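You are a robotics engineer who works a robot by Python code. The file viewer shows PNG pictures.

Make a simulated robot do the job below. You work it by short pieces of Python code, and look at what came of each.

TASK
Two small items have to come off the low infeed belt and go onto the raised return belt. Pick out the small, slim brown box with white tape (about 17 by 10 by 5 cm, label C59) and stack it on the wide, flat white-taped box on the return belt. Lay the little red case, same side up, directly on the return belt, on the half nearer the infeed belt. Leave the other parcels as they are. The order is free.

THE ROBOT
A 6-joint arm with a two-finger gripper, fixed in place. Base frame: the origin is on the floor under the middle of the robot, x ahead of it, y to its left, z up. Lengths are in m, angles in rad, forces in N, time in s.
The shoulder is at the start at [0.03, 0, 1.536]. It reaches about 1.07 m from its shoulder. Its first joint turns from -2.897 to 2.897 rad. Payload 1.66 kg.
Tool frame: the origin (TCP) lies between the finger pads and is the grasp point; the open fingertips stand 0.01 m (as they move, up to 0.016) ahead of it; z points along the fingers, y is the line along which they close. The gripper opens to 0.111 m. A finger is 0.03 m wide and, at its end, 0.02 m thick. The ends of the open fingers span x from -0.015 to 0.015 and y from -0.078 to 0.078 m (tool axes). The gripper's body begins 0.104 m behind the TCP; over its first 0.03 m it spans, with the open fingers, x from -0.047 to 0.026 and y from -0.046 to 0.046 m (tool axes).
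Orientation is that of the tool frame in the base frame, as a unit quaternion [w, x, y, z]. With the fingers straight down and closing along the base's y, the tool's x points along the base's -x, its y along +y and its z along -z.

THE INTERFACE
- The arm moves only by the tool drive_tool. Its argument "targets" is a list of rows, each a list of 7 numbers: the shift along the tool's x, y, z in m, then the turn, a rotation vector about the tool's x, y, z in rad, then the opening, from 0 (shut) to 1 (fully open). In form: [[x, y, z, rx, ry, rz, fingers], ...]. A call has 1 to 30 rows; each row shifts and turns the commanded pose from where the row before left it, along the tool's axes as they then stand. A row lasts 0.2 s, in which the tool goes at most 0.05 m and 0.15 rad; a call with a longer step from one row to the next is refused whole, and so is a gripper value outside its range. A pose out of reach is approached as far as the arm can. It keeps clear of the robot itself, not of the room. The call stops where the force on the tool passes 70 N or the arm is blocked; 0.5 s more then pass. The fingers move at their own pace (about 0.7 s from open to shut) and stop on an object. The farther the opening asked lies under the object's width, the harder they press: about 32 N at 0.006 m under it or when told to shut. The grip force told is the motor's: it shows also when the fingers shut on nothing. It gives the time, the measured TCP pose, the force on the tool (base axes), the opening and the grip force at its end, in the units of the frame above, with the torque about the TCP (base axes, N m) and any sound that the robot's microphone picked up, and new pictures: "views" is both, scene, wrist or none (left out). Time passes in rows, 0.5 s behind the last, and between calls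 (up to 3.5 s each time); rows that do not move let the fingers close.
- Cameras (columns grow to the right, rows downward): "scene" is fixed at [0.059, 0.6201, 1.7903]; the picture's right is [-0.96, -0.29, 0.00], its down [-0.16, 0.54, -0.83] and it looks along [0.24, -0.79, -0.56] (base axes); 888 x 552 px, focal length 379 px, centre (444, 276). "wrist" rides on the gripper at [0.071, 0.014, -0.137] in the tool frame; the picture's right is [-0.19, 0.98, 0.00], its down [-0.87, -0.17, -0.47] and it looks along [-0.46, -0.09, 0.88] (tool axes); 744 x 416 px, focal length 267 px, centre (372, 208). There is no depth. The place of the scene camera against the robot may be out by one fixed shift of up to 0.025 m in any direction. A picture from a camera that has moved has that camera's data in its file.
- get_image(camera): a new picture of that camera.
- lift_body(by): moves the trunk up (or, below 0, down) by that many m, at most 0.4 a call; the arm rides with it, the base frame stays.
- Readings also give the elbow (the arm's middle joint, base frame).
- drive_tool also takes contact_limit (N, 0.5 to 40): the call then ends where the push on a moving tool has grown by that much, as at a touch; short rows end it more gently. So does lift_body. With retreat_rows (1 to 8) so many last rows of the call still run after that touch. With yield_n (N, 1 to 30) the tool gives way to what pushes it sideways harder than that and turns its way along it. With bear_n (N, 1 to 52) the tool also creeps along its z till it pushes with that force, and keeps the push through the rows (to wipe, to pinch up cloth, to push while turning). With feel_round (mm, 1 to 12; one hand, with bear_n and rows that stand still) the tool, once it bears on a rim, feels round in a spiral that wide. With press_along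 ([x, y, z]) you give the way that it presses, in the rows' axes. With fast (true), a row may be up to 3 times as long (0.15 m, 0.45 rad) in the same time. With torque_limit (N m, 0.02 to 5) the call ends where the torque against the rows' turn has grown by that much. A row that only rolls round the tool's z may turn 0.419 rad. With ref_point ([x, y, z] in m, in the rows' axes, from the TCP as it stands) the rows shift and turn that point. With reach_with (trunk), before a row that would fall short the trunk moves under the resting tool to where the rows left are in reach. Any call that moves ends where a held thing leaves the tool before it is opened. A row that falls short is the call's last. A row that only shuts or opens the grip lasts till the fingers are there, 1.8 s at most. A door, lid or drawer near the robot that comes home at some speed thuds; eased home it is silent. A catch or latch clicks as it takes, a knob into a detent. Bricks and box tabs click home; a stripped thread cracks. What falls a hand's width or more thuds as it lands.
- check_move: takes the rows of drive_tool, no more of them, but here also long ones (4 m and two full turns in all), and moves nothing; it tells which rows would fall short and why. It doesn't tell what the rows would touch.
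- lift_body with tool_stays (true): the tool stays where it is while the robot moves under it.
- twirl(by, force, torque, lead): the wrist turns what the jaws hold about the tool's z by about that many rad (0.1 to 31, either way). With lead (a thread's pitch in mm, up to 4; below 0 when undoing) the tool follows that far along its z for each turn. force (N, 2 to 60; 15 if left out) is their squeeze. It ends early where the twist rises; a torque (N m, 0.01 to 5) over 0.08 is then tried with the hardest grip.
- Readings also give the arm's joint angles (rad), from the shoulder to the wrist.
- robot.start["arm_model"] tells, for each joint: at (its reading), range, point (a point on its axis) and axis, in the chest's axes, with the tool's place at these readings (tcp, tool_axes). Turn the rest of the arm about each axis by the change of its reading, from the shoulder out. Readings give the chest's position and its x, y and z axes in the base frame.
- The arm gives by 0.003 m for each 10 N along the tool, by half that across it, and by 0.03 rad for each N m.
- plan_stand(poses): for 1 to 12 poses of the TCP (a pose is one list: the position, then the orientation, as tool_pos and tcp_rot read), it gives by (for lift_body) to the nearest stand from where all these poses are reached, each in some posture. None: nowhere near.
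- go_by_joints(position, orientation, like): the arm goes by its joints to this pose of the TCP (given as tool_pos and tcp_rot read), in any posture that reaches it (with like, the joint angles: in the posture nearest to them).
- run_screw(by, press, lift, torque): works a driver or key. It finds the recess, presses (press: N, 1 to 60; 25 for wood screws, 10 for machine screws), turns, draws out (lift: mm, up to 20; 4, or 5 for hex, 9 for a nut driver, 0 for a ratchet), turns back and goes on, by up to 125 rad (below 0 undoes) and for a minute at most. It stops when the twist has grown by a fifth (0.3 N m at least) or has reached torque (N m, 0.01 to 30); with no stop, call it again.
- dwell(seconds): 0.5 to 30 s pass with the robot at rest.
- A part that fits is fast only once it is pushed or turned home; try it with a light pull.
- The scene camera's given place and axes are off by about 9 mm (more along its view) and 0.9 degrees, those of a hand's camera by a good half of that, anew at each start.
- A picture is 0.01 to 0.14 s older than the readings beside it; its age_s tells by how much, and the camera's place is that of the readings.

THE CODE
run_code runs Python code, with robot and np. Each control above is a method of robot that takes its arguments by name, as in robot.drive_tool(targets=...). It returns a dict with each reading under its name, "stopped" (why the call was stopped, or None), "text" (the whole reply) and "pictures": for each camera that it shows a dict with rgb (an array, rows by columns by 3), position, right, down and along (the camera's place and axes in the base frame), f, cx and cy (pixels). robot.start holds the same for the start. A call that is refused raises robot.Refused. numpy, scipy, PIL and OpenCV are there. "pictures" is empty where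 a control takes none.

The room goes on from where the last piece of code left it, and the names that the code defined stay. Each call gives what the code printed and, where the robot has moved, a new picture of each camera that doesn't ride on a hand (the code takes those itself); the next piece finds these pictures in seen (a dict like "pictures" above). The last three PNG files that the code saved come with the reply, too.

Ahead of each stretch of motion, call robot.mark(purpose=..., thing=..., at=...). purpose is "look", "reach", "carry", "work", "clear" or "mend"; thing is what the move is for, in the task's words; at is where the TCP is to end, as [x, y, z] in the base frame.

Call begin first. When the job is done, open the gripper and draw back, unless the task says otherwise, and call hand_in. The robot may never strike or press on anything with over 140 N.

Request:
begin()

```text
The code runs in /workdir/runs/start0.
time: 0.0
tool_pos: [0.3209, 0.2307, 1.6402]
tcp_rot: [0.0, 0.0, 1.0, 0.0]
ft_force: [-0.4, 0.2, 0.1]
ft_torque: [0.0, 0.0, 0.01]
finger_gap: 0.1108
gripper_force: 0.0
joint angles: [-0.67, -0.204, 0.0, 1.607, 0.0, 1.571, 0.67]
elbow: [-0.0279, -0.0479, 1.9003]
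trunk travel left (down, up): [-0.534, 0.056]
chest position: [0.0012, 0.0012, 1.5356]
chest axes: [[1.0, 0.0, 0.0], [0.0, 1.0, 0.0], [0.0, 0.0, 1.0]]
at 0 s; pictures: scene
```

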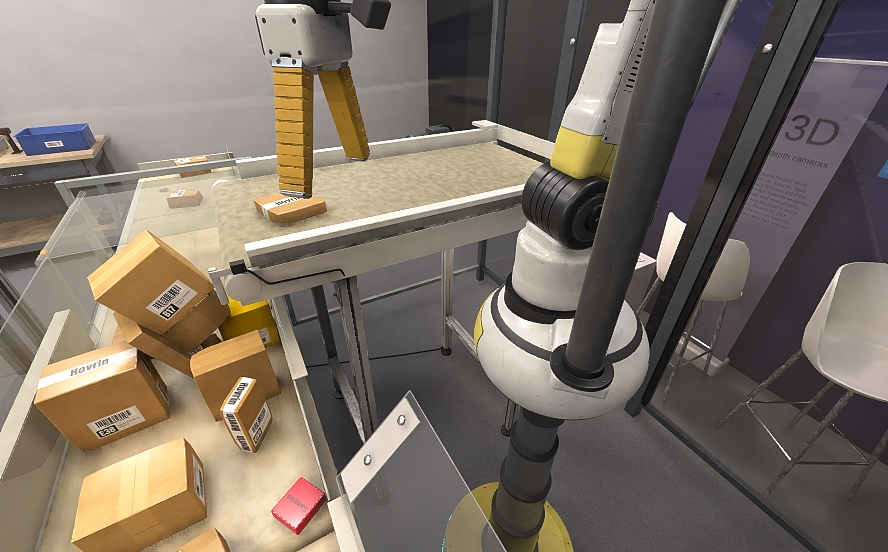

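```python
from PIL import Image
import json
s=robot.start
print({k:(v if k not in('pictures',) else list(v)) for k,v in s.items()})
a=robot.get_image(camera='scene'); b=robot.get_image(camera='wrist')
sc=a['pictures']['scene']; w0=b['pictures']['wrist']
for p in (sc,w0): print({k:v for k,v in p.items() if k!='rgb'})
Image.fromarray(sc['rgb']).resize((1776,1104),Image.LANCZOS).save('sc.png')
Image.fromarray(w0['rgb']).resize((1488,832),Image.LANCZOS).save('w0.png')
```

```text
{'stopped': None, 'text': 'time: 0.0\ntool_pos: [0.3209, 0.2307, 1.6402]\ntcp_rot: [0.0, 0.0, 1.0, 0.0]\nft_force: [-0.4, 0.2, 0.1]\nft_torque: [0.0, 0.0, 0.01]\nfinger_gap: 0.1108\ngripper_force: 0.0\njoint angles: [-0.67, -0.204, 0.0, 1.607, 0.0, 1.571, 0.67]\nelbow: [-0.0279, -0.0479, 1.9003]\ntrunk travel left (down, up): [-0.534, 0.056]\nchest position: [0.0012, 0.0012, 1.5356]\nchest axes: [[1.0, 0.0, 0.0], [0.0, 1.0, 0.0], [0.0, 0.0, 1.0]]', 'time': 0.0, 'tool_pos': [0.3209, 0.2307, 1.6402], 'tcp_rot': [0.0, 0.0, 1.0, 0.0], 'ft_force': [-0.4, 0.2, 0.1], 'ft_torque': [0.0, 0.0, 0.01], 'finger_gap': 0.1108, 'gripper_force': 0.0, 'joint angles': [-0.67, -0.204, 0.0, 1.607, 0.0, 1.571, 0.67], 'elbow': [-0.0279, -0.0479, 1.9003], 'trunk travel left (down, up)': [-0.534, 0.056], 'chest position': [0.0012, 0.0012, 1.5356], 'chest axes': [[1.0, 0.0, 0.0], [0.0, 1.0, 0.0], [0.0, 0.0, 1.0]], 'pictures': ['scene', 'wrist'], 'arm_model': {'at': [-0.66968, -0.20351, 0.0, 1.60815, 0.0, 1.5708, 0.66968], 'range': [[-2.86234, 2.86234], [-0.90757, 1.46608], [0.0, 0.0], [0.48869, 2.9147], [-2.86234, 2.86234], [-2.00713, 2.00713], [-3.00197, 3.00197]], 'point': [[0.03, 0.0, -0.1675], [0.03, 0.0, 0.0], [0.0122, -0.0141, 0.11], [-0.0293, -0.047, 0.3667], [0.2415, 0.1674, 0.3538], [0.3199, 0.2295, 0.3538], [0.3199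, 0.2295, 0.2888]], 'axis': [[0.0, 0.0, -1.0], [0.0, 0.0, 0.0], [0.0, 0.0, 0.0], [0.0, 0.0, 0.0], [0.784, 0.6207, 0.0], [-0.6207, 0.784, 0.0], [0.0001, 0.0, -1.0]], 'slides': [False, False, False, False, False, False, False], 'tcp': [0.3199, 0.2295, 0.1039], 'tool_axes': [[-1.0, 0.0, -0.0001], [0.0, 1.0, 0.0], [0.0001, 0.0, -1.0]]}}
{'position': array([0.059 , 0.6201, 1.7903]), 'right': array([-0.958 , -0.2869,  0.    ]), 'down': array([-0.1615,  0.5391, -0.8266]), 'along': array([ 0.2372, -0.7918, -0.5628]), 'f': 378.7, 'cx': 444.0, 'cy': 276.0, 'age_s': 0.118}
{'position': array([0.249 , 0.2421, 1.7777]), 'right': array([ 0.1908,  0.9816, -0.0013]), 'down': array([ 0.8652, -0.1675,  0.4726]), 'along': array([ 0.4637, -0.0913, -0.8813]), 'f': 267.1, 'cx': 372.0, 'cy': 208.0, 'age_s': 0.128}
at 0 s; pictures: sc.png, w0.png
```

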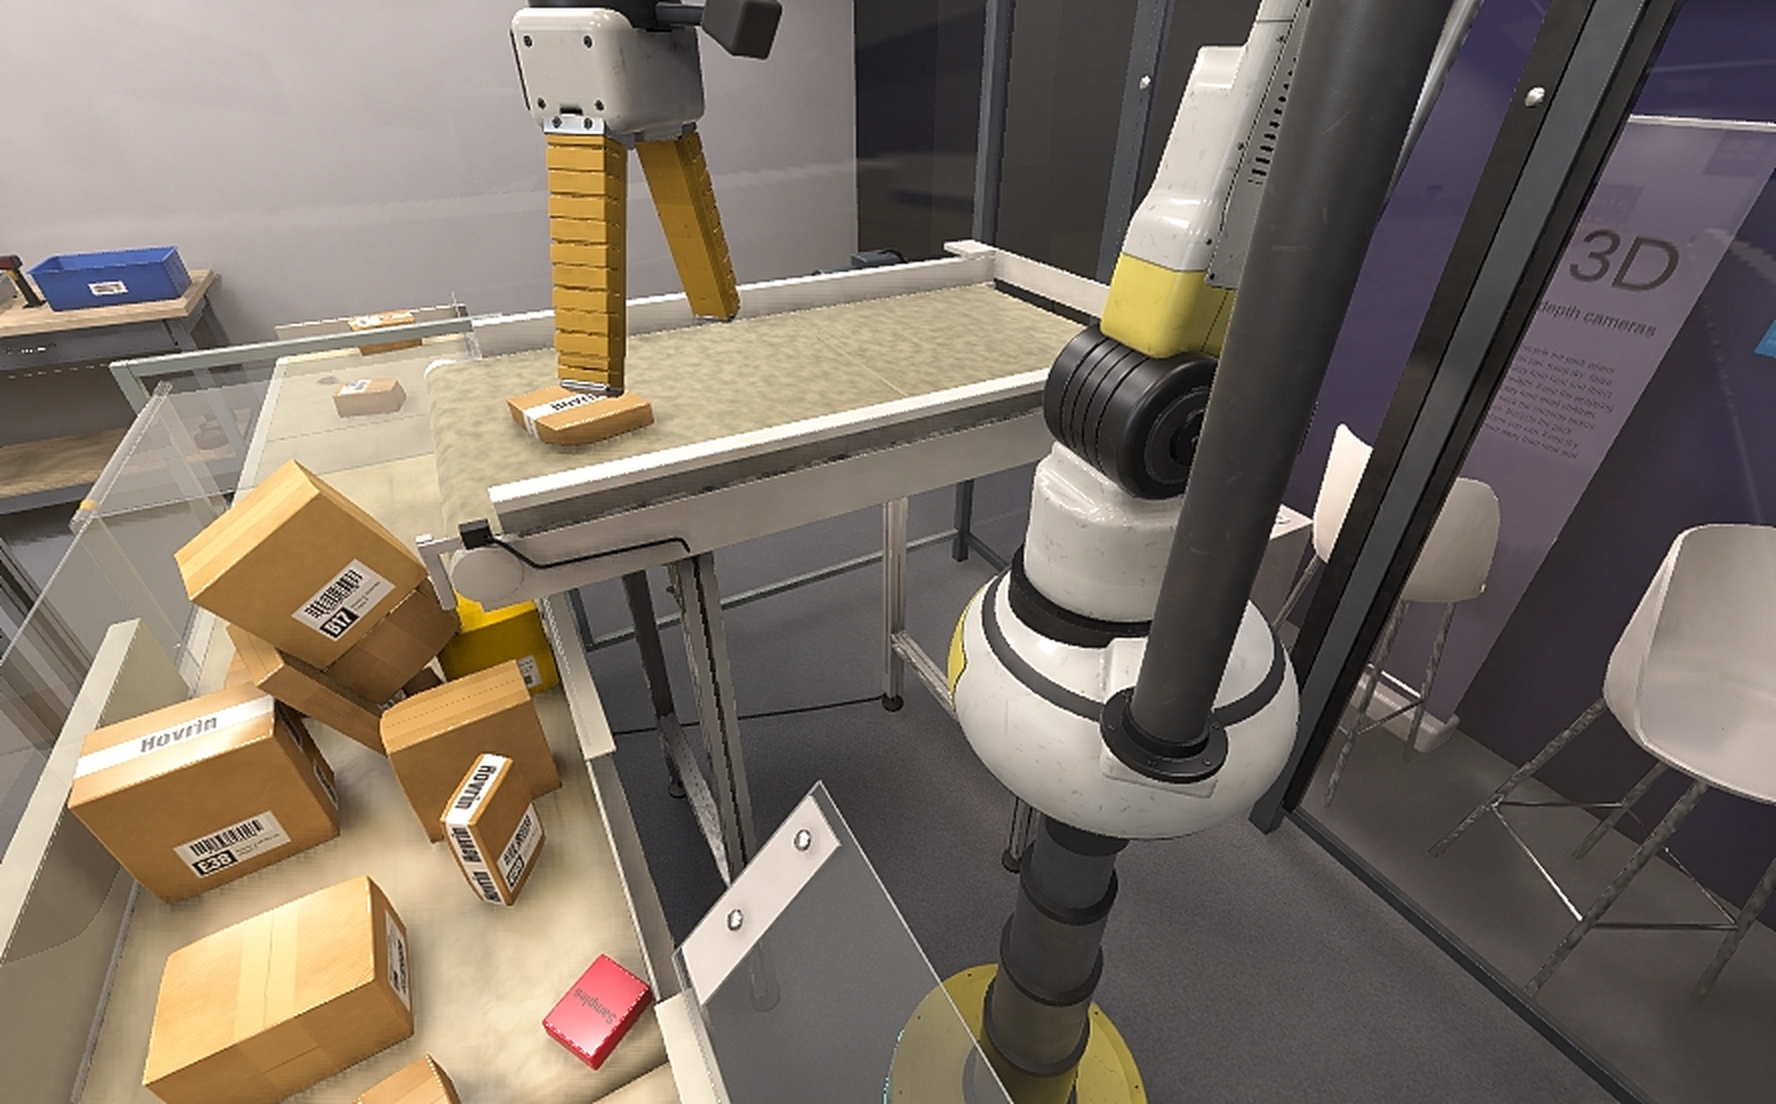

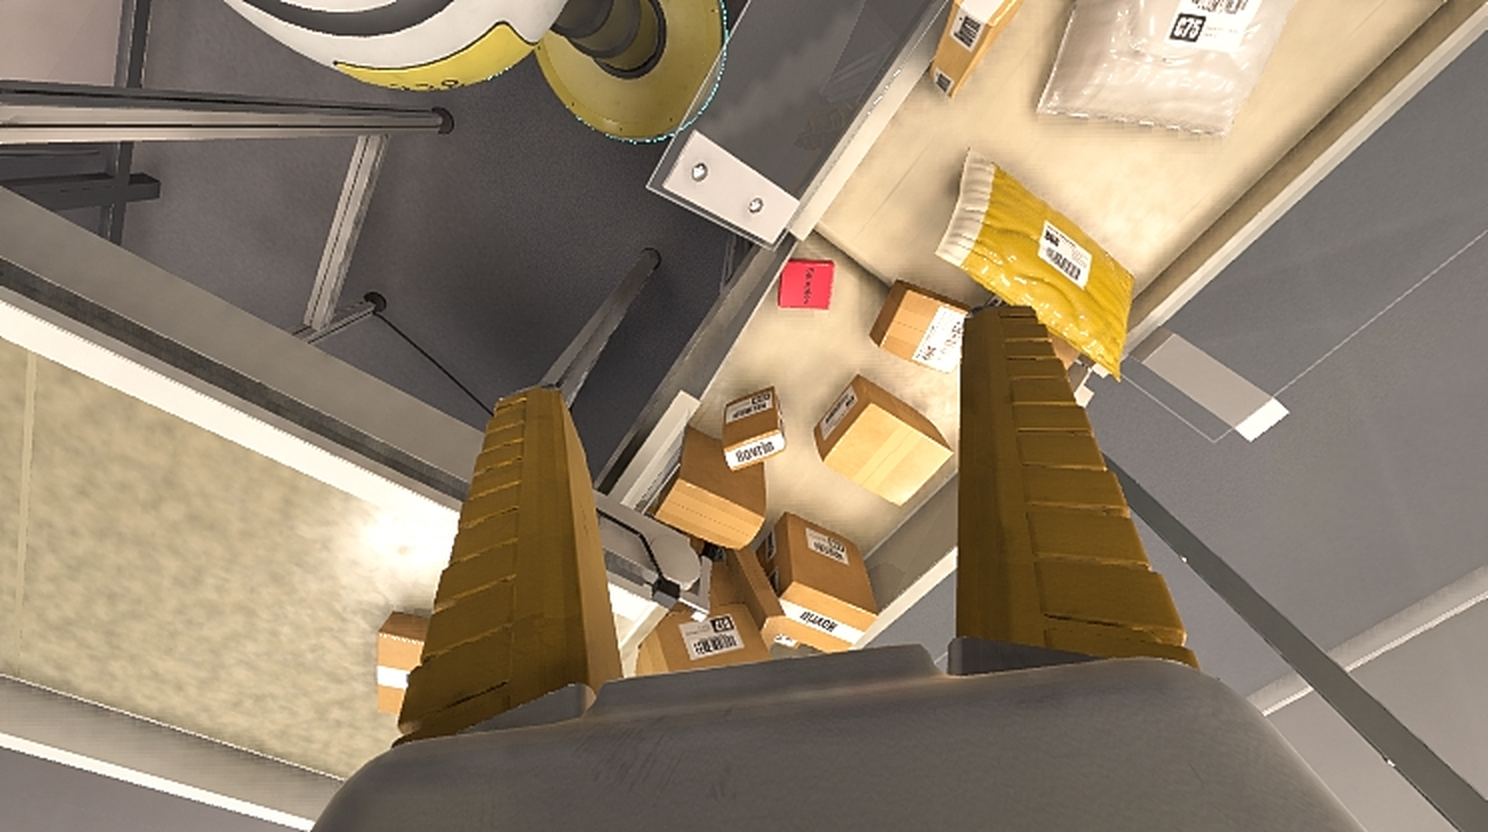

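```python
from PIL import ImageDraw
def crop(p,box,k,name,grid=20):
    im=Image.fromarray(p['rgb']).crop(box).resize(((box[2]-box[0])*k,(box[3]-box[1])*k),Image.BICUBIC)
    d=ImageDraw.Draw(im)
    for u in range((box[0]//grid+1)*grid,box[2],grid):
        x=(u-box[0])*k; d.line([(x,0),(x,10)],fill=(0,255,255)); d.text((x+2,10),str(u),fill=(0,255,255))
    for v in range((box[1]//grid+1)*grid,box[3],grid):
        y=(v-box[1])*k; d.line([(0,y),(10,y)],fill=(0,255,255)); d.text((12,y-4),str(v),fill=(0,255,255))
    im.save(name)
crop(sc,(180,320,350,550),6,'a.png')
crop(w0,(310,110,450,290),7,'b.png')
crop(sc,(200,150,380,260),8,'c.png')
```

```text
at 0 s; pictures: a.png, b.png, c.png
```

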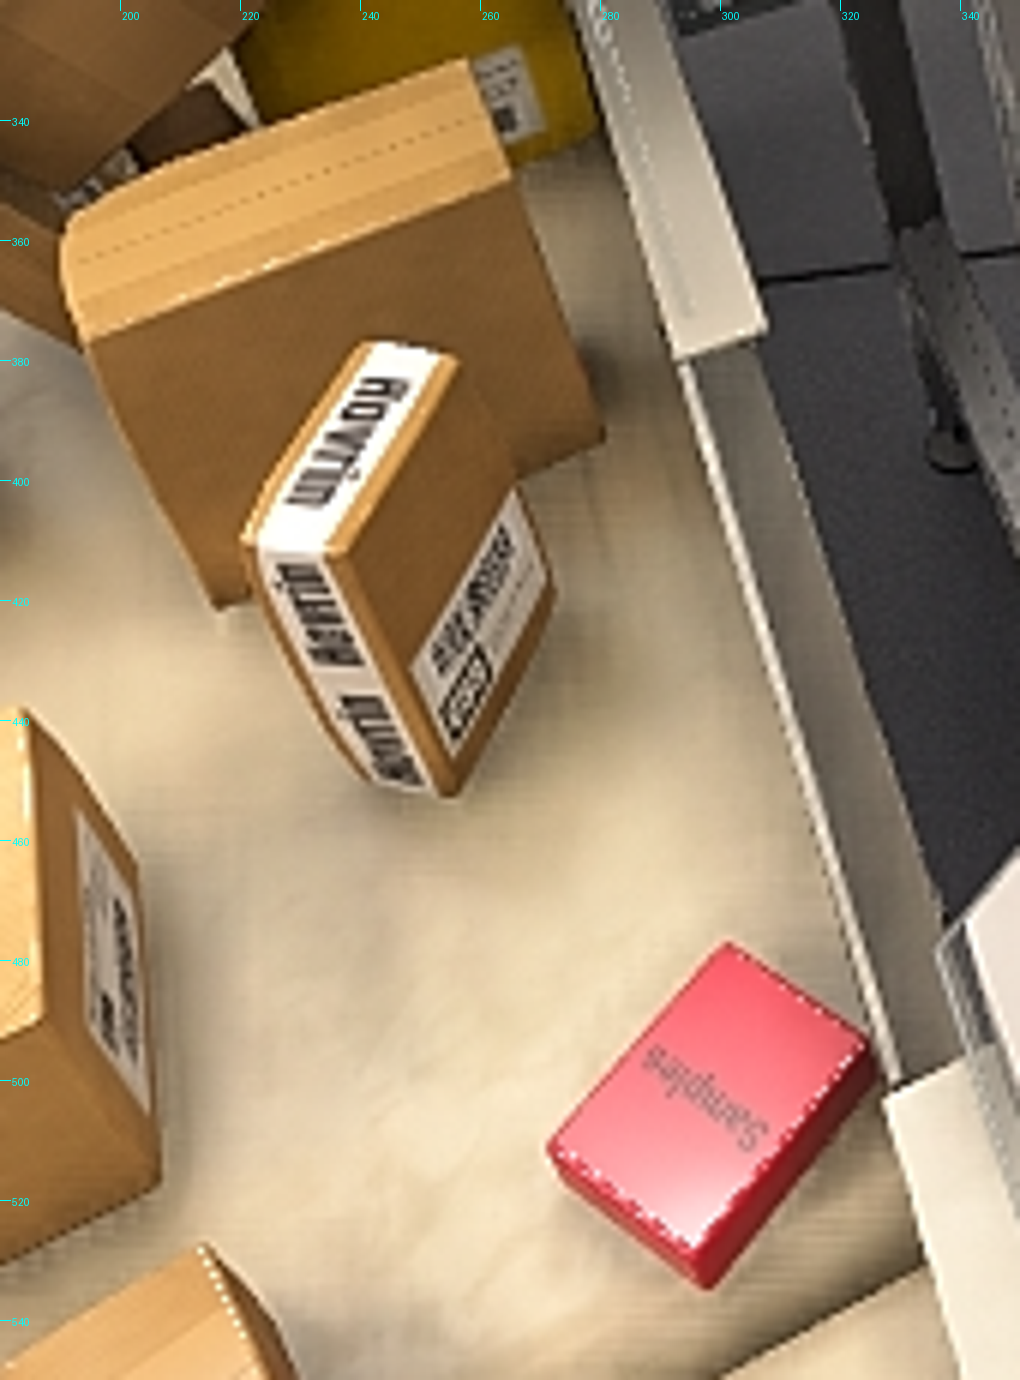

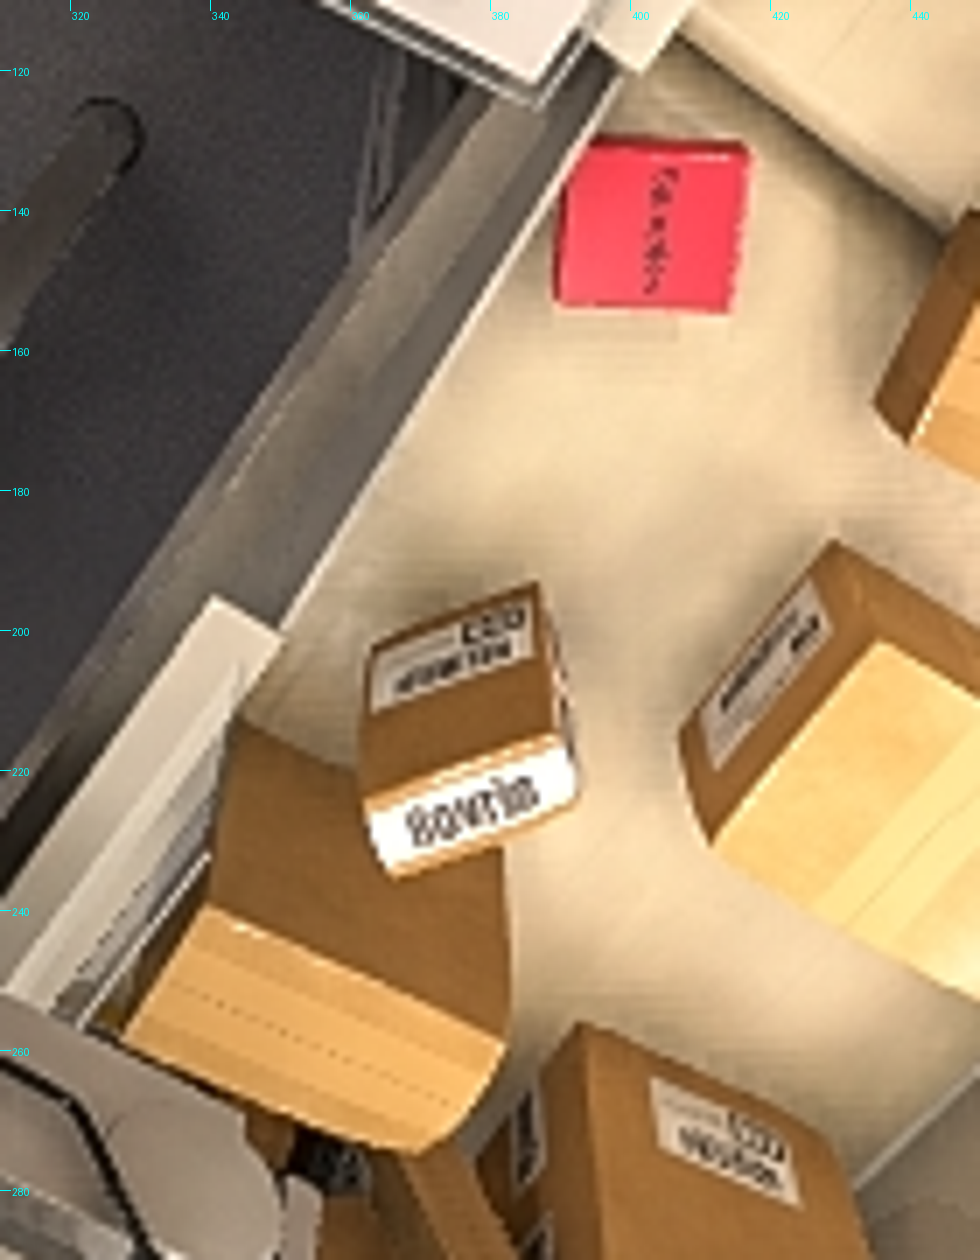

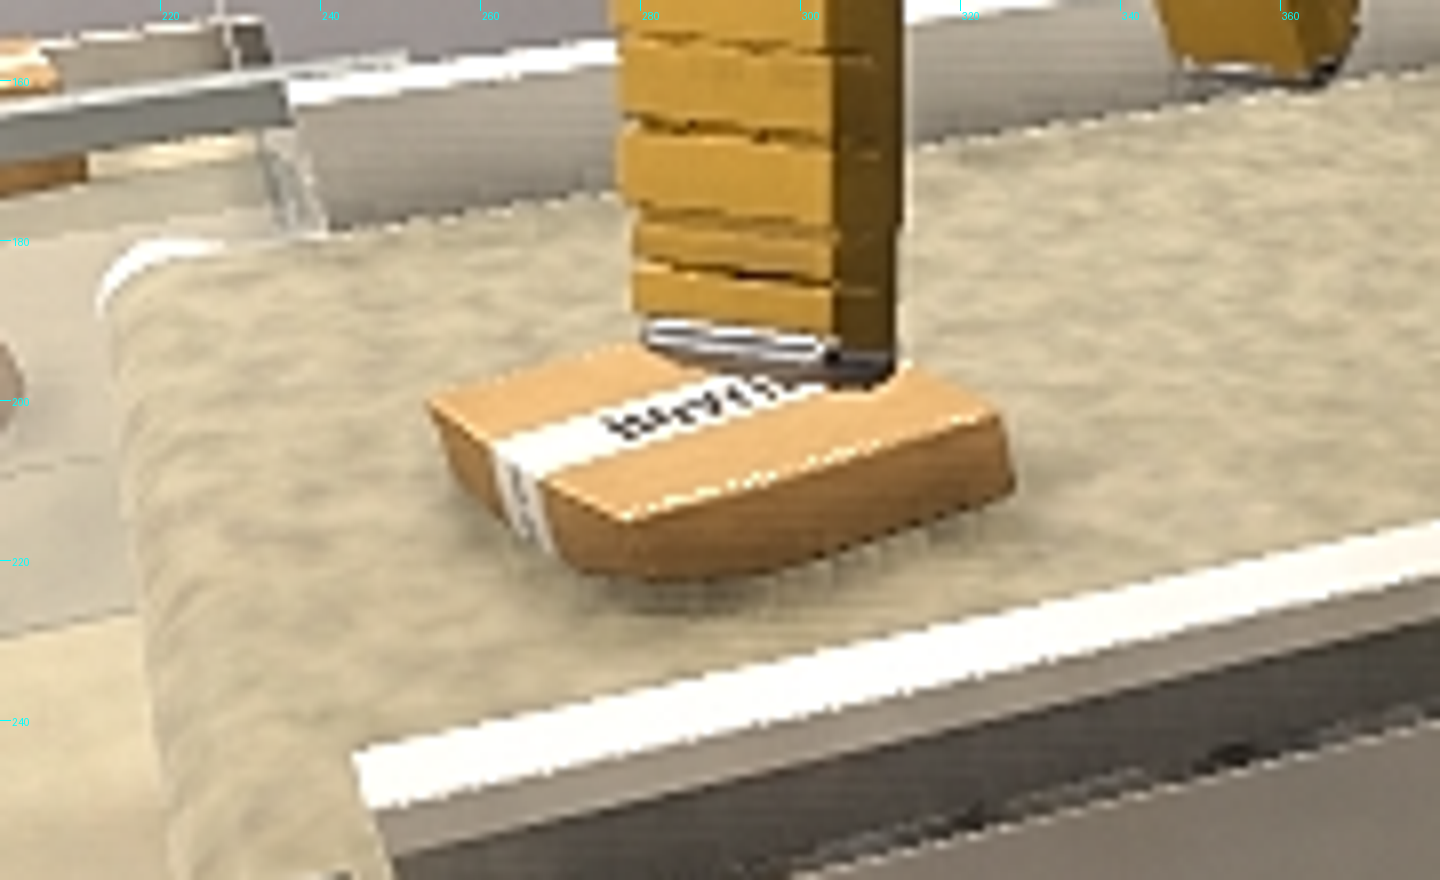

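```python
np.set_printoptions(precision=4,suppress=True,linewidth=150)
def ray(p,uv):
    d=np.array(p['along'])+np.array(p['right'])*(uv[0]-p['cx'])/p['f']+np.array(p['down'])*(uv[1]-p['cy'])/p['f']
    return np.array(p['position']),d/np.linalg.norm(d)
def tri(*obs):
    A=np.zeros((3,3));b=np.zeros(3);R=[]
    for p,uv in obs:
        o,d=ray(p,uv);M=np.eye(3)-np.outer(d,d);A+=M;b+=M@o;R.append((o,M))
    x=np.linalg.solve(A,b);return x,[round(float(np.linalg.norm(M@(x-o))),4) for o,M in R]
def proj(p,X):
    d=np.array(X)-p['position'];z=d@p['along'];return np.array([p['cx']+p['f']*(d@p['right'])/z,p['cy']+p['f']*(d@p['down'])/z])
def onz(p,uv,z):
    o,d=ray(p,uv);return o+d*(z-o[2])/d[2]
A=lambda x,y:(180+x/6,320+y/6); B=lambda x,y:(310+x/7,110+y/7); H=lambda x,y:(x/2,y/2); C=lambda x,y:(200+x/8,150+y/8)
M0={'top L+y':(A(345,553),B(557,733)),'top L-y':(A(458,357),B(362,803)),'top F+y':(A(243,540),B(580,800)),'top F-y':(A(370,342),B(395,880)),
'bot L+y':(A(455,797),B(538,582)),'bot L-y':(A(557,592),B(368,648)),
'red +x-y':(A(727,942),B(560,305)),'red+x+y':(A(548,1150),B(735,312)),'red-x+y':(A(700,1255),B(750,155)),
'rail1':(A(680,362),B(282,635)),'rail2':(A(766,328),B(213,597)),'rail3':(A(886,1100),B(638,73)),
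'screw1':(H(803,840),H(699,172)),'screw2':(H(735,919),H(755,205)),'glasscorner':(H(820,781),H(647,187)),
'nb top1':(A(513,178),B(208,905)),'nb top2':(A(468,58),B(122,1042)),'nb top3':(A(85,345),B(505,1045)),'nb bot':(A(605,437),B(240,715)),
'big top':(A(25,708),B(712,845)),'big top2':(A(42,1020),B(880,642)),'big bot':(A(160,1185),B(835,540)),
'sensor':(H(476,534),H(667,592)),'foot':(H(892,703),H(375,300)),'foot2':(A(950,450),B(108,135))}
for k,(u,v) in M0.items(): print(k,*tri((sc,u),(w0,v)))
crop(w0,(140,230,380,380),6,'a.png')
crop(sc,(190,220,330,330),10,'b.png')
crop(sc,(230,390,290,460),16,'c.png')
```

```text
top L+y [0.6957 0.216  1.0045] [0.0037, 0.0037]
top L-y [0.7202 0.1169 1.0016] [0.0057, 0.0057]
top F+y [0.738  0.2218 1.0032] [0.0059, 0.0059]
top F-y [0.7635 0.1232 1.0042] [0.0034, 0.0034]
bot L+y [0.7    0.2157 0.8284] [0.0053, 0.0053]
bot L-y [0.7228 0.1139 0.8291] [0.0059, 0.0059]
red +x-y [0.5319 0.2514 0.8629] [0.002, 0.002]
red+x+y [0.5539 0.3375 0.8571] [0.0019, 0.0019]
red-x+y [0.4762 0.353  0.8604] [0.0013, 0.0013]
rail1 [0.6142 0.1025 1.0185] [0.0047, 0.0047]
rail2 [0.5886 0.0767 1.0204] [0.0045, 0.0045]
rail3 [0.4195 0.3024 0.9071] [0.002, 0.002]
screw1 [0.2821 0.182  1.0979] [0.0006, 0.0006]
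screw2 [0.3405 0.2395 1.016 ] [0.0019, 0.0019]
glasscorner [0.2848 0.1223 1.1198] [0.0006, 0.0006]
nb top1 [0.7509 0.0336 1.0218] [0.0053, 0.0053]
nb top2 [ 0.8277 -0.0314  1.0195] [0.0061, 0.0061]
nb top3 [0.881  0.1595 1.0022] [0.006, 0.006]
nb bot [0.7477 0.035  0.8401] [0.008, 0.008]
big top [0.8128 0.284  0.9469] [0.0047, 0.0047]
big top2 [0.7068 0.38   0.9477] [0.0031, 0.0031]
big bot [0.7065 0.3812 0.8237] [0.0036, 0.0036]
sensor [0.7094 0.0616 1.3213] [0.0051, 0.0051]
foot [ 0.5138 -1.0089  0.0795] [0.0209, 0.0209]
foot2 [0.4034 0.1318 1.098 ] [0.0491, 0.0491]
at 0 s; pictures: a.png, b.png, c.png
```

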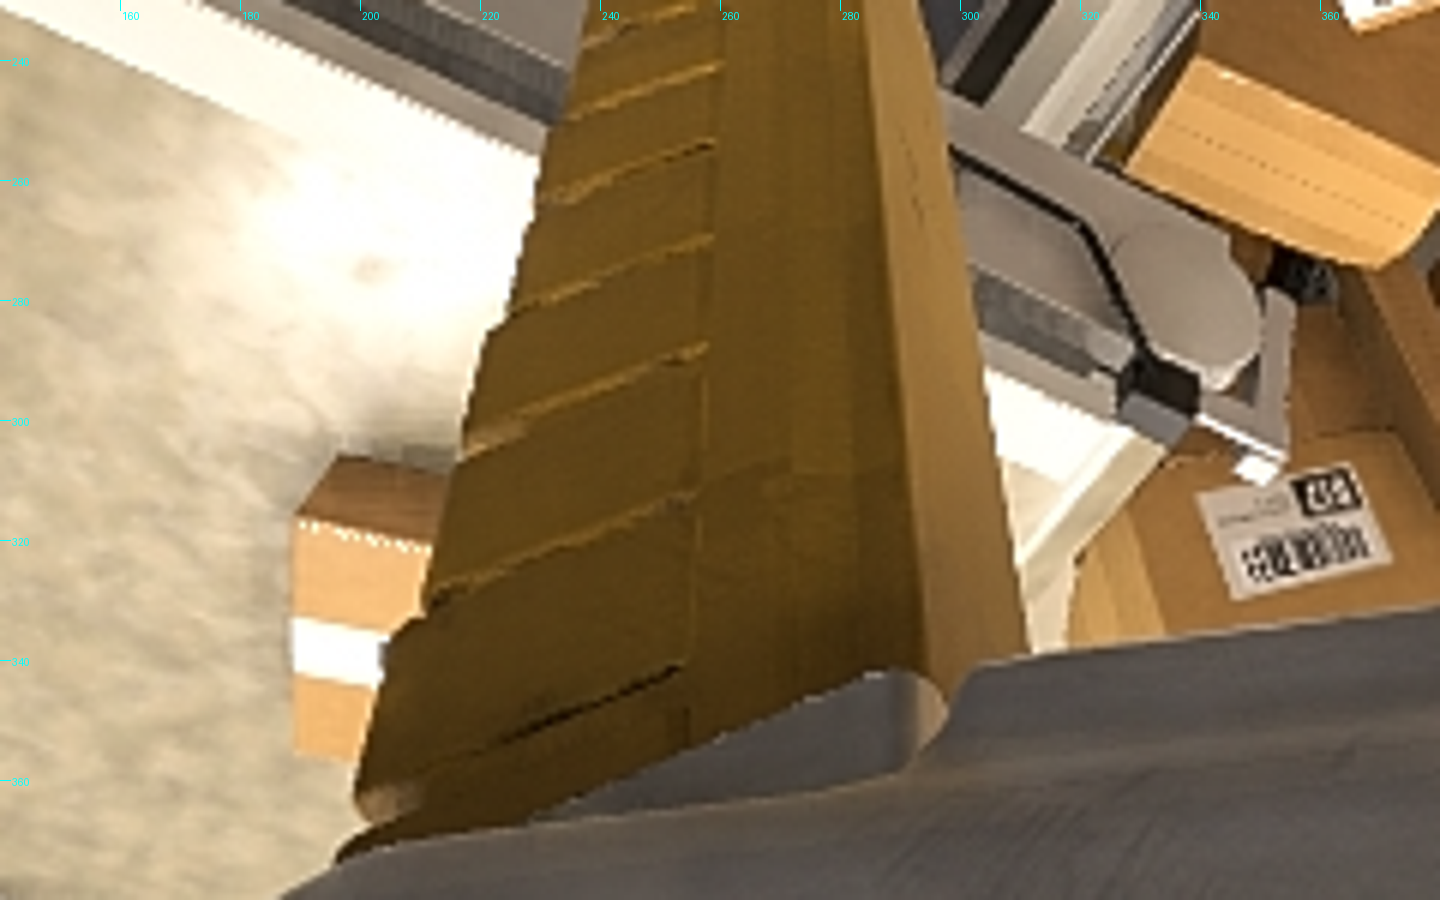

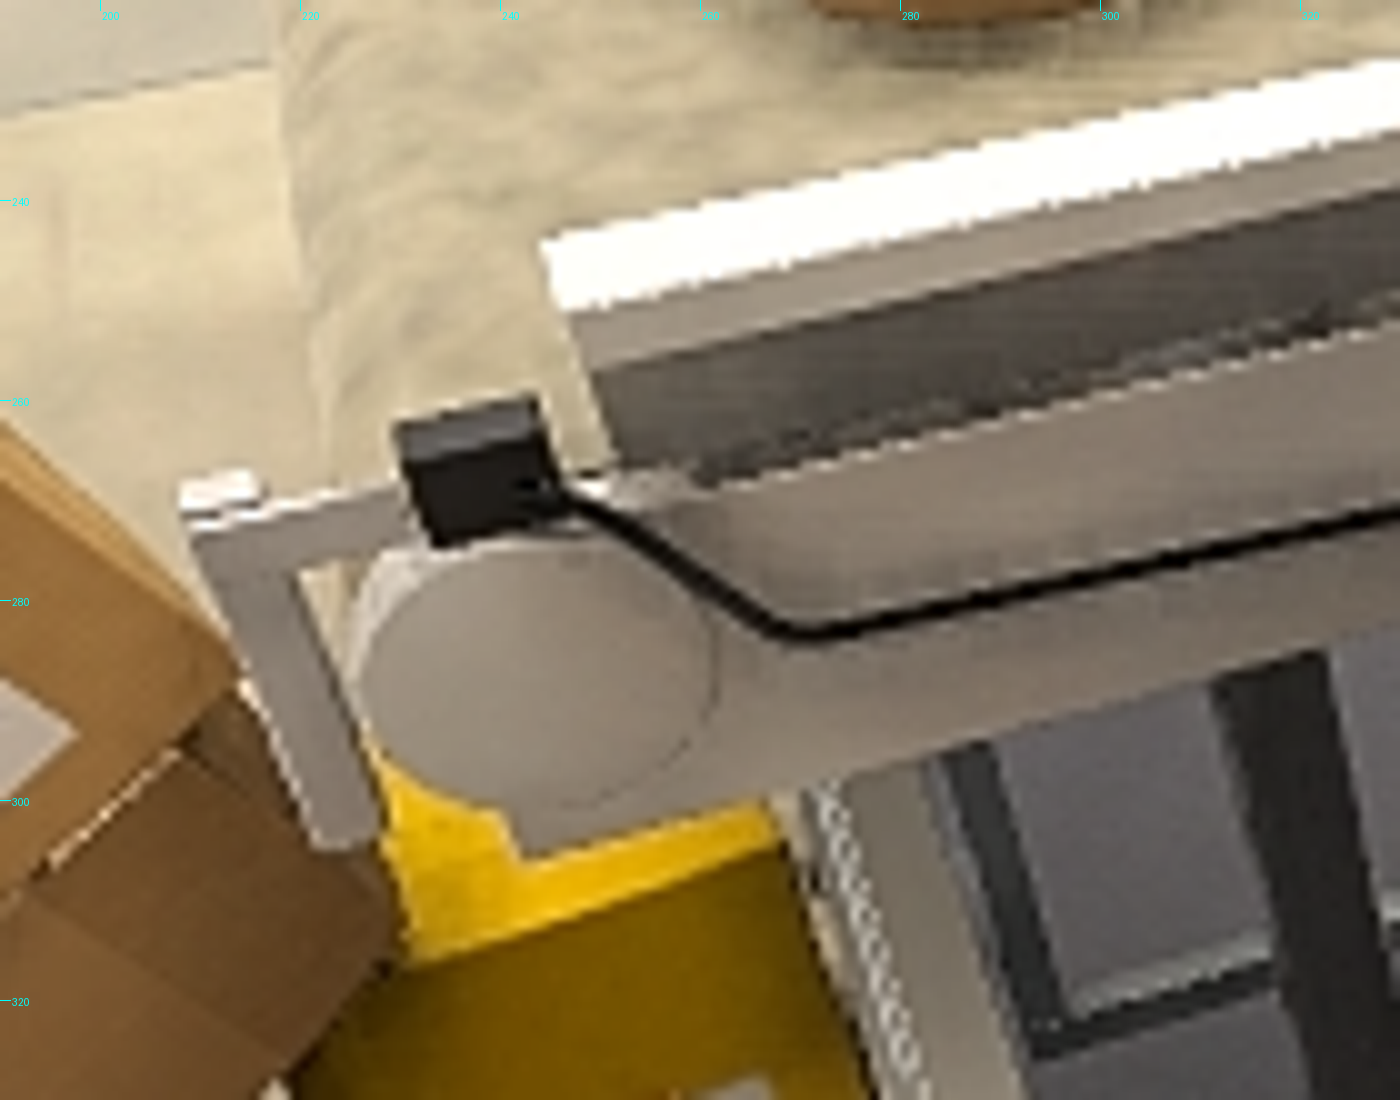

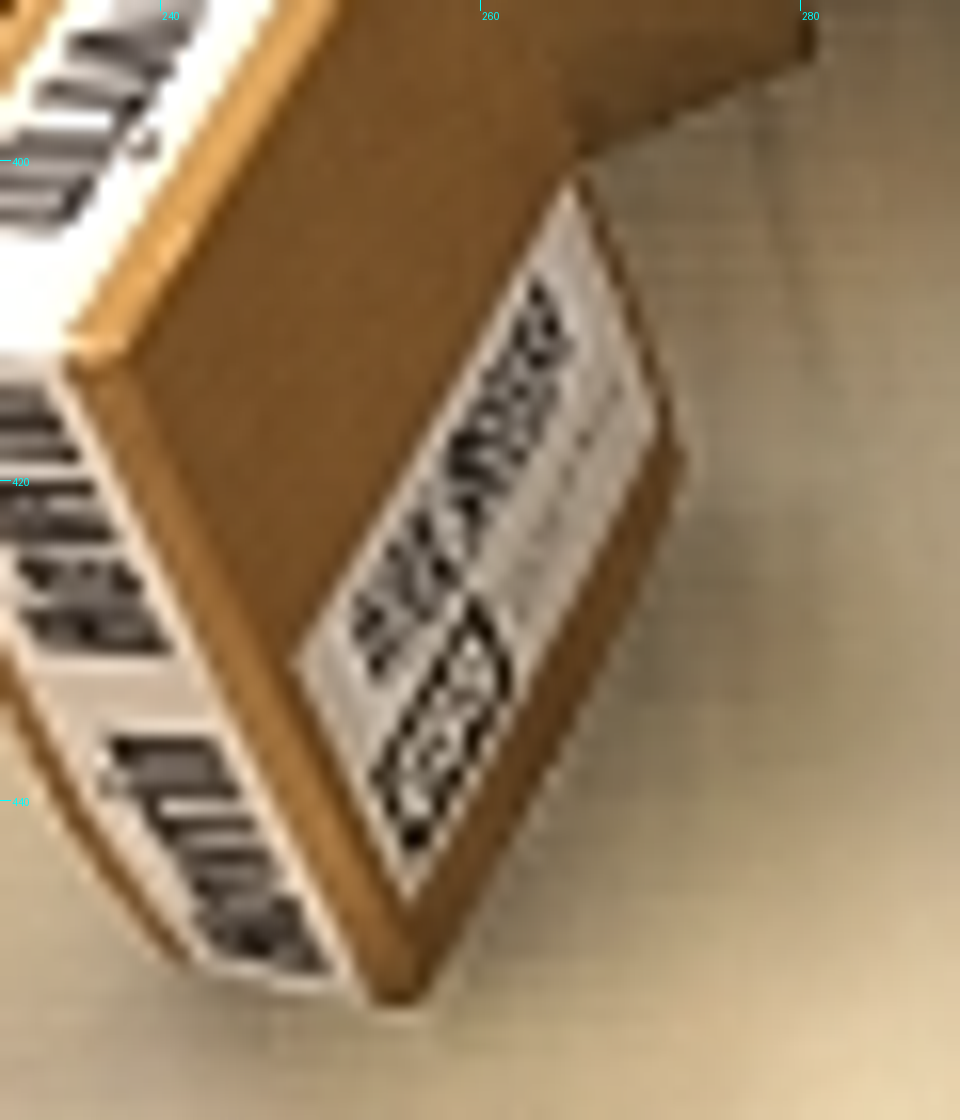

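```python
D=lambda x,y:(140+x/6,230+y/6); E=lambda x,y:(190+x/10,220+y/10)
M1={'flat top nr':(C(1000,412),D(296,515)),'flat bot nr':(C(1017,488),D(340,457)),'bracket':(E(220,490),D(1257,467)),'sensortop':(E(468,427),D(1153,418)),'rail end out':(E(560,312),D(1120,428)),'rail end in':(E(540,240),D(1070,480)),'cable bend':(E(785,632),D(1083,222)),'br bot':(E(350,850),D(1280,290))}
for k,(u,v) in M1.items(): print(k,*tri((sc,u),(w0,v)))
zt=tri((sc,C(1000,412)),(w0,D(296,515)))[0][2]; zb=tri((sc,C(1017,488)),(w0,D(340,457)))[0][2]
for uv in [(427,402),(625,522),(1000,412)]: print('flat',onz(sc,C(*uv),zt))
print(onz(w0,D(297,755),zt))
for uv in [(430,372),(445,520),(480,357),(993,283),(1090,325),(830,340),(905,392)]: print('belt',uv,onz(sc,H(*uv),zb))
for uv in [(490,490),(1045,370),(475,320),(960,258),(1000,250),(1105,288)]: print('rail',uv,onz(sc,H(*uv),1.36))
print(robot.start['arm_model'])
```

```text
flat top nr [ 0.6855 -0.2789  1.3444] [0.0068, 0.0068]
flat bot nr [ 0.6866 -0.2806  1.3136] [0.0059, 0.0059]
bracket [0.7513 0.0912 1.3258] [0.0057, 0.0057]
sensortop [0.7108 0.0594 1.331 ] [0.0052, 0.0052]
rail end out [0.6715 0.0624 1.3702] [0.0037, 0.0037]
rail end in [0.6964 0.0371 1.3696] [0.0052, 0.0052]
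cable bend [0.6622 0.0353 1.2681] [0.0067, 0.0067]
br bot [0.7502 0.0952 1.2273] [0.0064, 0.0064]
flat [ 0.9023 -0.2271  1.3444]
flat [ 0.7666 -0.1599  1.3444]
flat [ 0.6941 -0.2798  1.3444]
[ 0.8177 -0.3563  1.3444]
belt (430, 372) [ 1.1714 -0.3512  1.3136]
belt (445, 520) [0.7854 0.036  1.3136]
belt (480, 357) [ 1.1416 -0.4369  1.3136]
belt (993, 283) [ 0.3454 -1.1914  1.3136]
belt (1090, 325) [ 0.1045 -0.9382  1.3136]
belt (830, 340) [ 0.5707 -0.7042  1.3136]
belt (905, 392) [ 0.3658 -0.5     1.3136]
rail (490, 490) [0.7141 0.0246 1.36  ]
rail (1045, 370) [ 0.1505 -0.5388  1.36  ]
rail (475, 320) [ 1.1835 -0.4925  1.36  ]
rail (960, 258) [ 0.4304 -1.2088  1.36  ]
rail (1000, 250) [ 0.3541 -1.3158  1.36  ]
rail (1105, 288) [ 0.0888 -1.0434  1.36  ]
{'at': [-0.66968, -0.20351, 0.0, 1.60815, 0.0, 1.5708, 0.66968], 'range': [[-2.86234, 2.86234], [-0.90757, 1.46608], [0.0, 0.0], [0.48869, 2.9147], [-2.86234, 2.86234], [-2.00713, 2.00713], [-3.00197, 3.00197]], 'point': [[0.03, 0.0, -0.1675], [0.03, 0.0, 0.0], [0.0122, -0.0141, 0.11], [-0.0293, -0.047, 0.3667], [0.2415, 0.1674, 0.3538], [0.3199, 0.2295, 0.3538], [0.3199, 0.2295, 0.2888]], 'axis': [[0.0, 0.0, -1.0], [0.0, 0.0, 0.0], [0.0, 0.0, 0.0], [0.0, 0.0, 0.0], [0.784, 0.6207, 0.0], [-0.6207, 0.784, 0.0], [0.0001, 0.0, -1.0]], 'slides': [False, False, False, False, False, False, False], 'tcp': [0.3199, 0.2295, 0.1039], 'tool_axes': [[-1.0, 0.0, -0.0001], [0.0, 1.0, 0.0], [0.0001, 0.0, -1.0]]}
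at 0 s; pictures: none, as the robot has not moved
```

```python
from scipy.spatial.transform import Rotation as Ro, Slerp
def Rq(q): return Ro.from_quat([q[1],q[2],q[3],q[0]])
def qR(R): q=R.as_quat(); return [float(q[3]),float(q[0]),float(q[1]),float(q[2])]
def ori(yaw,lean=0):
    a=np.radians(yaw);t=np.radians(lean);h=np.array([np.cos(a),np.sin(a),0]);k=np.array([0,0,1.])
    x=np.cos(t)*h-np.sin(t)*k; z=-np.cos(t)*k-np.sin(t)*h
    return Ro.from_matrix(np.c_[x,np.cross(z,x),z])
def P(p,yaw,lean=0): return [float(v) for v in p]+qR(ori(yaw,lean))
red=[P([0.506,0.31,0.84],77),P([0.506,0.31,1.1],77)]
redp=[P([0.55,-0.32,1.325],130),P([0.55,-0.32,1.47],130),P([0.5,0.0,1.47],100)]
for lean in (0,15,20,25,30,35):
    sl=[P([0.73,0.17,0.96],103,lean)]; slp=[P([0.80,-0.26,1.48],162,lean),P([0.80,-0.26,1.54],162,lean)]
    print(lean,[robot.plan_stand(poses=x)['text'] for x in (red,redp,sl,slp,red+redp+sl+slp)])
```

```text
0 ['by: -0.2', 'by: 0.0', 'by: -0.3', 'by: None', 'by: None']
15 ['by: -0.2', 'by: 0.0', 'by: -0.3', 'by: None', 'by: None']
20 ['by: -0.2', 'by: 0.0', 'by: -0.3', 'by: 0.0', 'by: None']
25 ['by: -0.2', 'by: 0.0', 'by: -0.3', 'by: 0.0', 'by: None']
30 ['by: -0.2', 'by: 0.0', 'by: -0.3', 'by: 0.0', 'by: None']
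35 ['by: -0.2', 'by: 0.0', 'by: -0.3', 'by: 0.0', 'by: None']
at 0 s; pictures: scene
```

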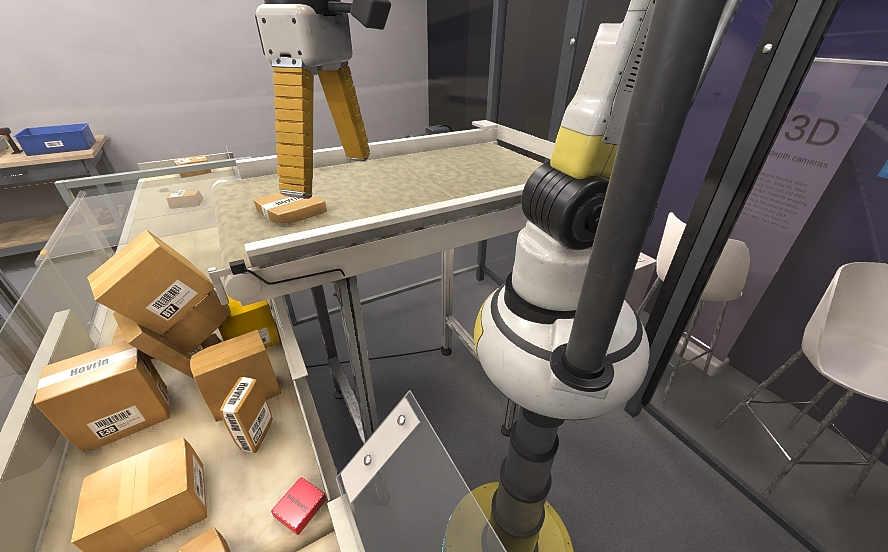

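```python
from scipy.interpolate import CubicSpline, PchipInterpolator
st=dict(robot.start)
def upd(r):
    global st
    st=r
    print({k:r.get(k) for k in ('time','stopped','tool_pos','ft_force','ft_torque','finger_gap','gripper_force','joint angles','chest position')})
    m=Rq(r['tcp_rot']).as_matrix(); print('x',m[:,0],'z',m[:,2])
    return r
def rows_from(poses,grips,p=None,R=None):
    p=np.array(st['tool_pos']) if p is None else np.array(p); R=Rq(st['tcp_rot']) if R is None else R; out=[]
    for (q,S),g in zip(poses,grips):
        out.append([float(v) for v in np.r_[R.inv().apply(q-p),(R.inv()*S).as_rotvec(),g]]); p,R=q,S
    return out
def path(wps,R1,g,v=0.046,w=0.14,g0=None,rot_span=(0,1),ramp=2.0):
    """smooth path through the way points; the turn is spread over rot_span of its length"""
    p0=np.array(st['tool_pos']);R0=Rq(st['tcp_rot']);W=np.array([p0]+[np.array(x,float) for x in wps])
    c=np.r_[0,np.cumsum(np.linalg.norm(np.diff(W,axis=0),axis=1)+1e-9)];c/=c[-1]
    f=PchipInterpolator(c,W);u=np.linspace(0,1,600);X=f(u)
    rv=(R0.inv()*R1).as_rotvec();fr=lambda u:np.clip((u-rot_span[0])/(rot_span[1]-rot_span[0]),0,1)
    cost=np.r_[0,np.cumsum(np.maximum(np.linalg.norm(np.diff(X,axis=0),axis=1)/v,np.diff(fr(u))*np.linalg.norm(rv)/w))]
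    n=1
    while True:
        i=np.arange(n)+1; sp=np.minimum(1,np.minimum(i,n+1-i)/(ramp+0.5))
        if sp.sum()>=cost[-1]: break
        n+=1
    uu=np.interp(np.cumsum(sp)/sp.sum()*cost[-1],cost,u)
    poses=[(f(t),R0*Ro.from_rotvec(rv*fr(t))) for t in uu]
    return rows_from(poses,[g]*n),poses
def show(p,name,k=2): Image.fromarray(p['rgb']).resize((p['rgb'].shape[1]*k,p['rgb'].shape[0]*k),Image.LANCZOS).save(name)
rows,poses=path([[0.515,0.33,1.36]],ori(78),0.92)
print(len(rows)); ck=robot.check_move(targets=rows); print(ck)
```

```text
15
{'stopped': None, 'text': 'every row is in reach', 'every row is in reach': '', 'pictures': {}}
at 0 s; pictures: scene
```

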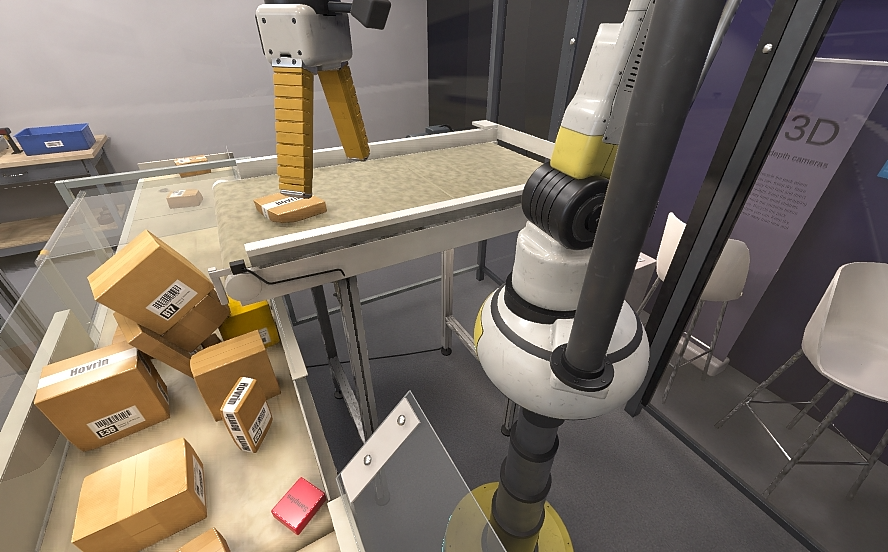

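```python
robot.mark(purpose='reach',thing='little red case',at=[0.506,0.31,0.845])
r=upd(robot.drive_tool(targets=rows,views='both'))
w1=r['pictures']['wrist']; s1=r['pictures']['scene']; st1=r
show(w1,'a.png')
```

```text
{'time': 3.5, 'stopped': None, 'tool_pos': [0.5139, 0.3293, 1.3619], 'ft_force': [-0.8, 0.4, -0.5], 'ft_torque': [-0.02, 0.02, 0.01], 'finger_gap': 0.1019, 'gripper_force': 0.2, 'joint angles': [-0.597, 0.642, 0.0, 2.283, 0.002, 1.573, 2.377], 'chest position': [0.0015, 0.0012, 1.5356]}
x [0.2082 0.9781 0.0013] z [-0.0013  0.0016 -1.    ]
at 4 s; pictures: scene, a.png
```

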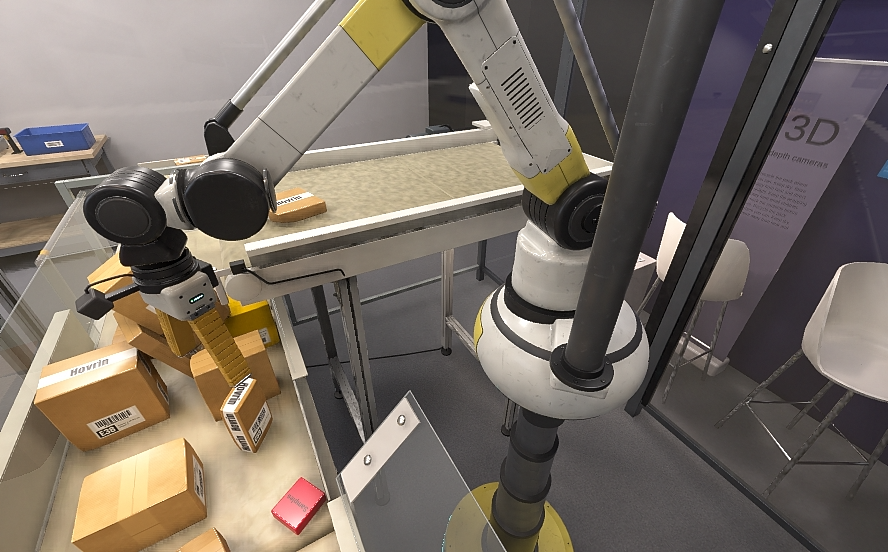

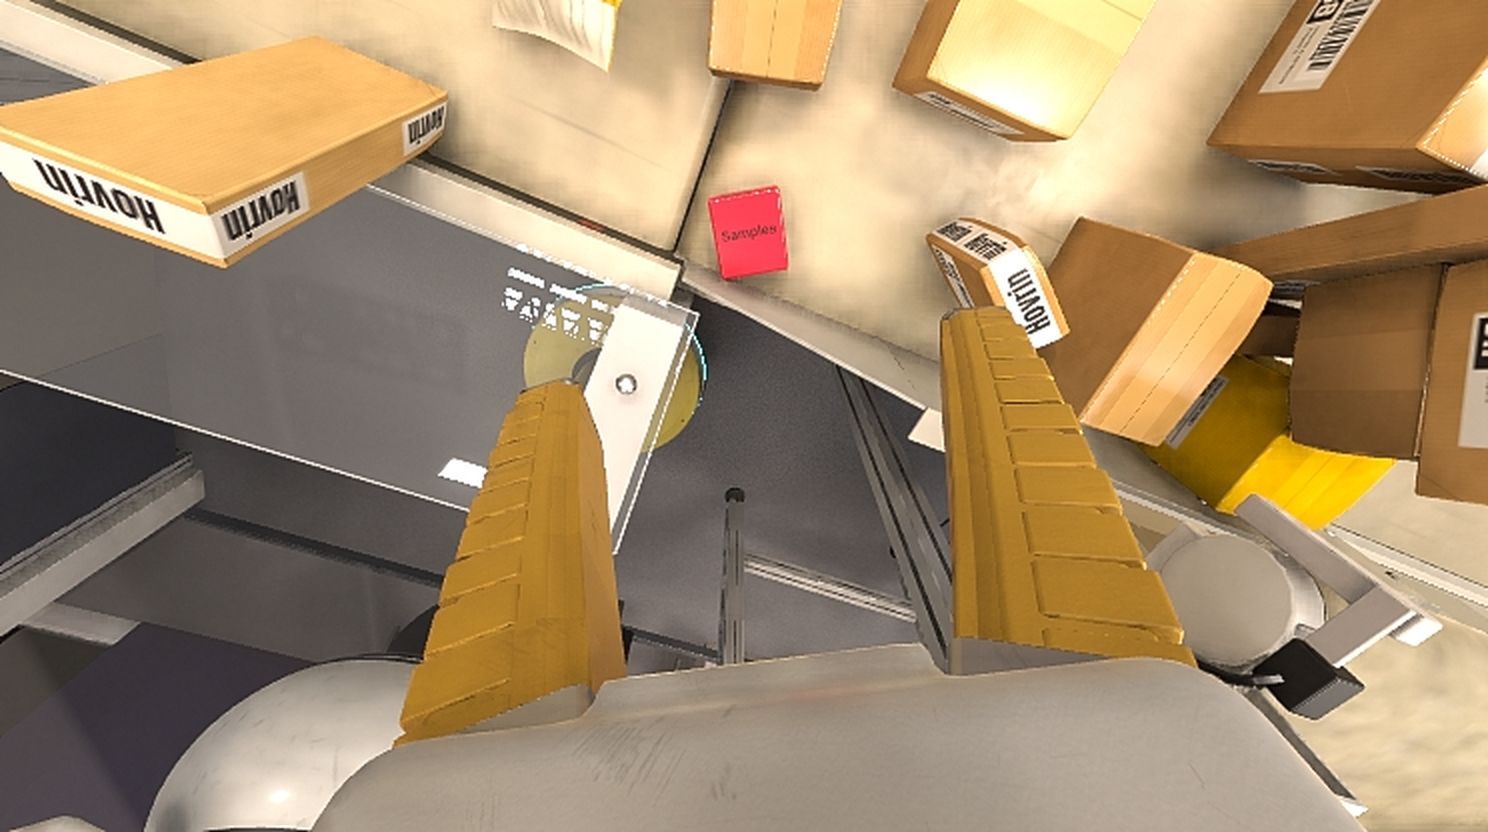

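```python
r=upd(robot.lift_body(by=-0.26))
w2=robot.get_image(camera='wrist')['pictures']['wrist']; s2=robot.get_image(camera='scene')['pictures']['scene']; st2=r
show(w2,'a.png')
crop(w1,(320,80,560,240),6,'b.png')
crop(w2,(290,70,490,210),7,'c.png')
```

```text
{'time': 7.2, 'stopped': None, 'tool_pos': [0.5135, 0.3294, 1.1028], 'ft_force': [-0.6, -0.5, 0.8], 'ft_torque': [-0.02, 0.02, -0.01], 'finger_gap': 0.1019, 'gripper_force': 0.3, 'joint angles': [-0.597, 0.639, 0.0, 2.279, 0.0, 1.571, 2.375], 'chest position': [0.0006, 0.0002, 1.2752]}
x [0.2067 0.9784 0.    ] z [ 0.  0. -1.]
at 7 s; pictures: scene, a.png, b.png, c.png
```

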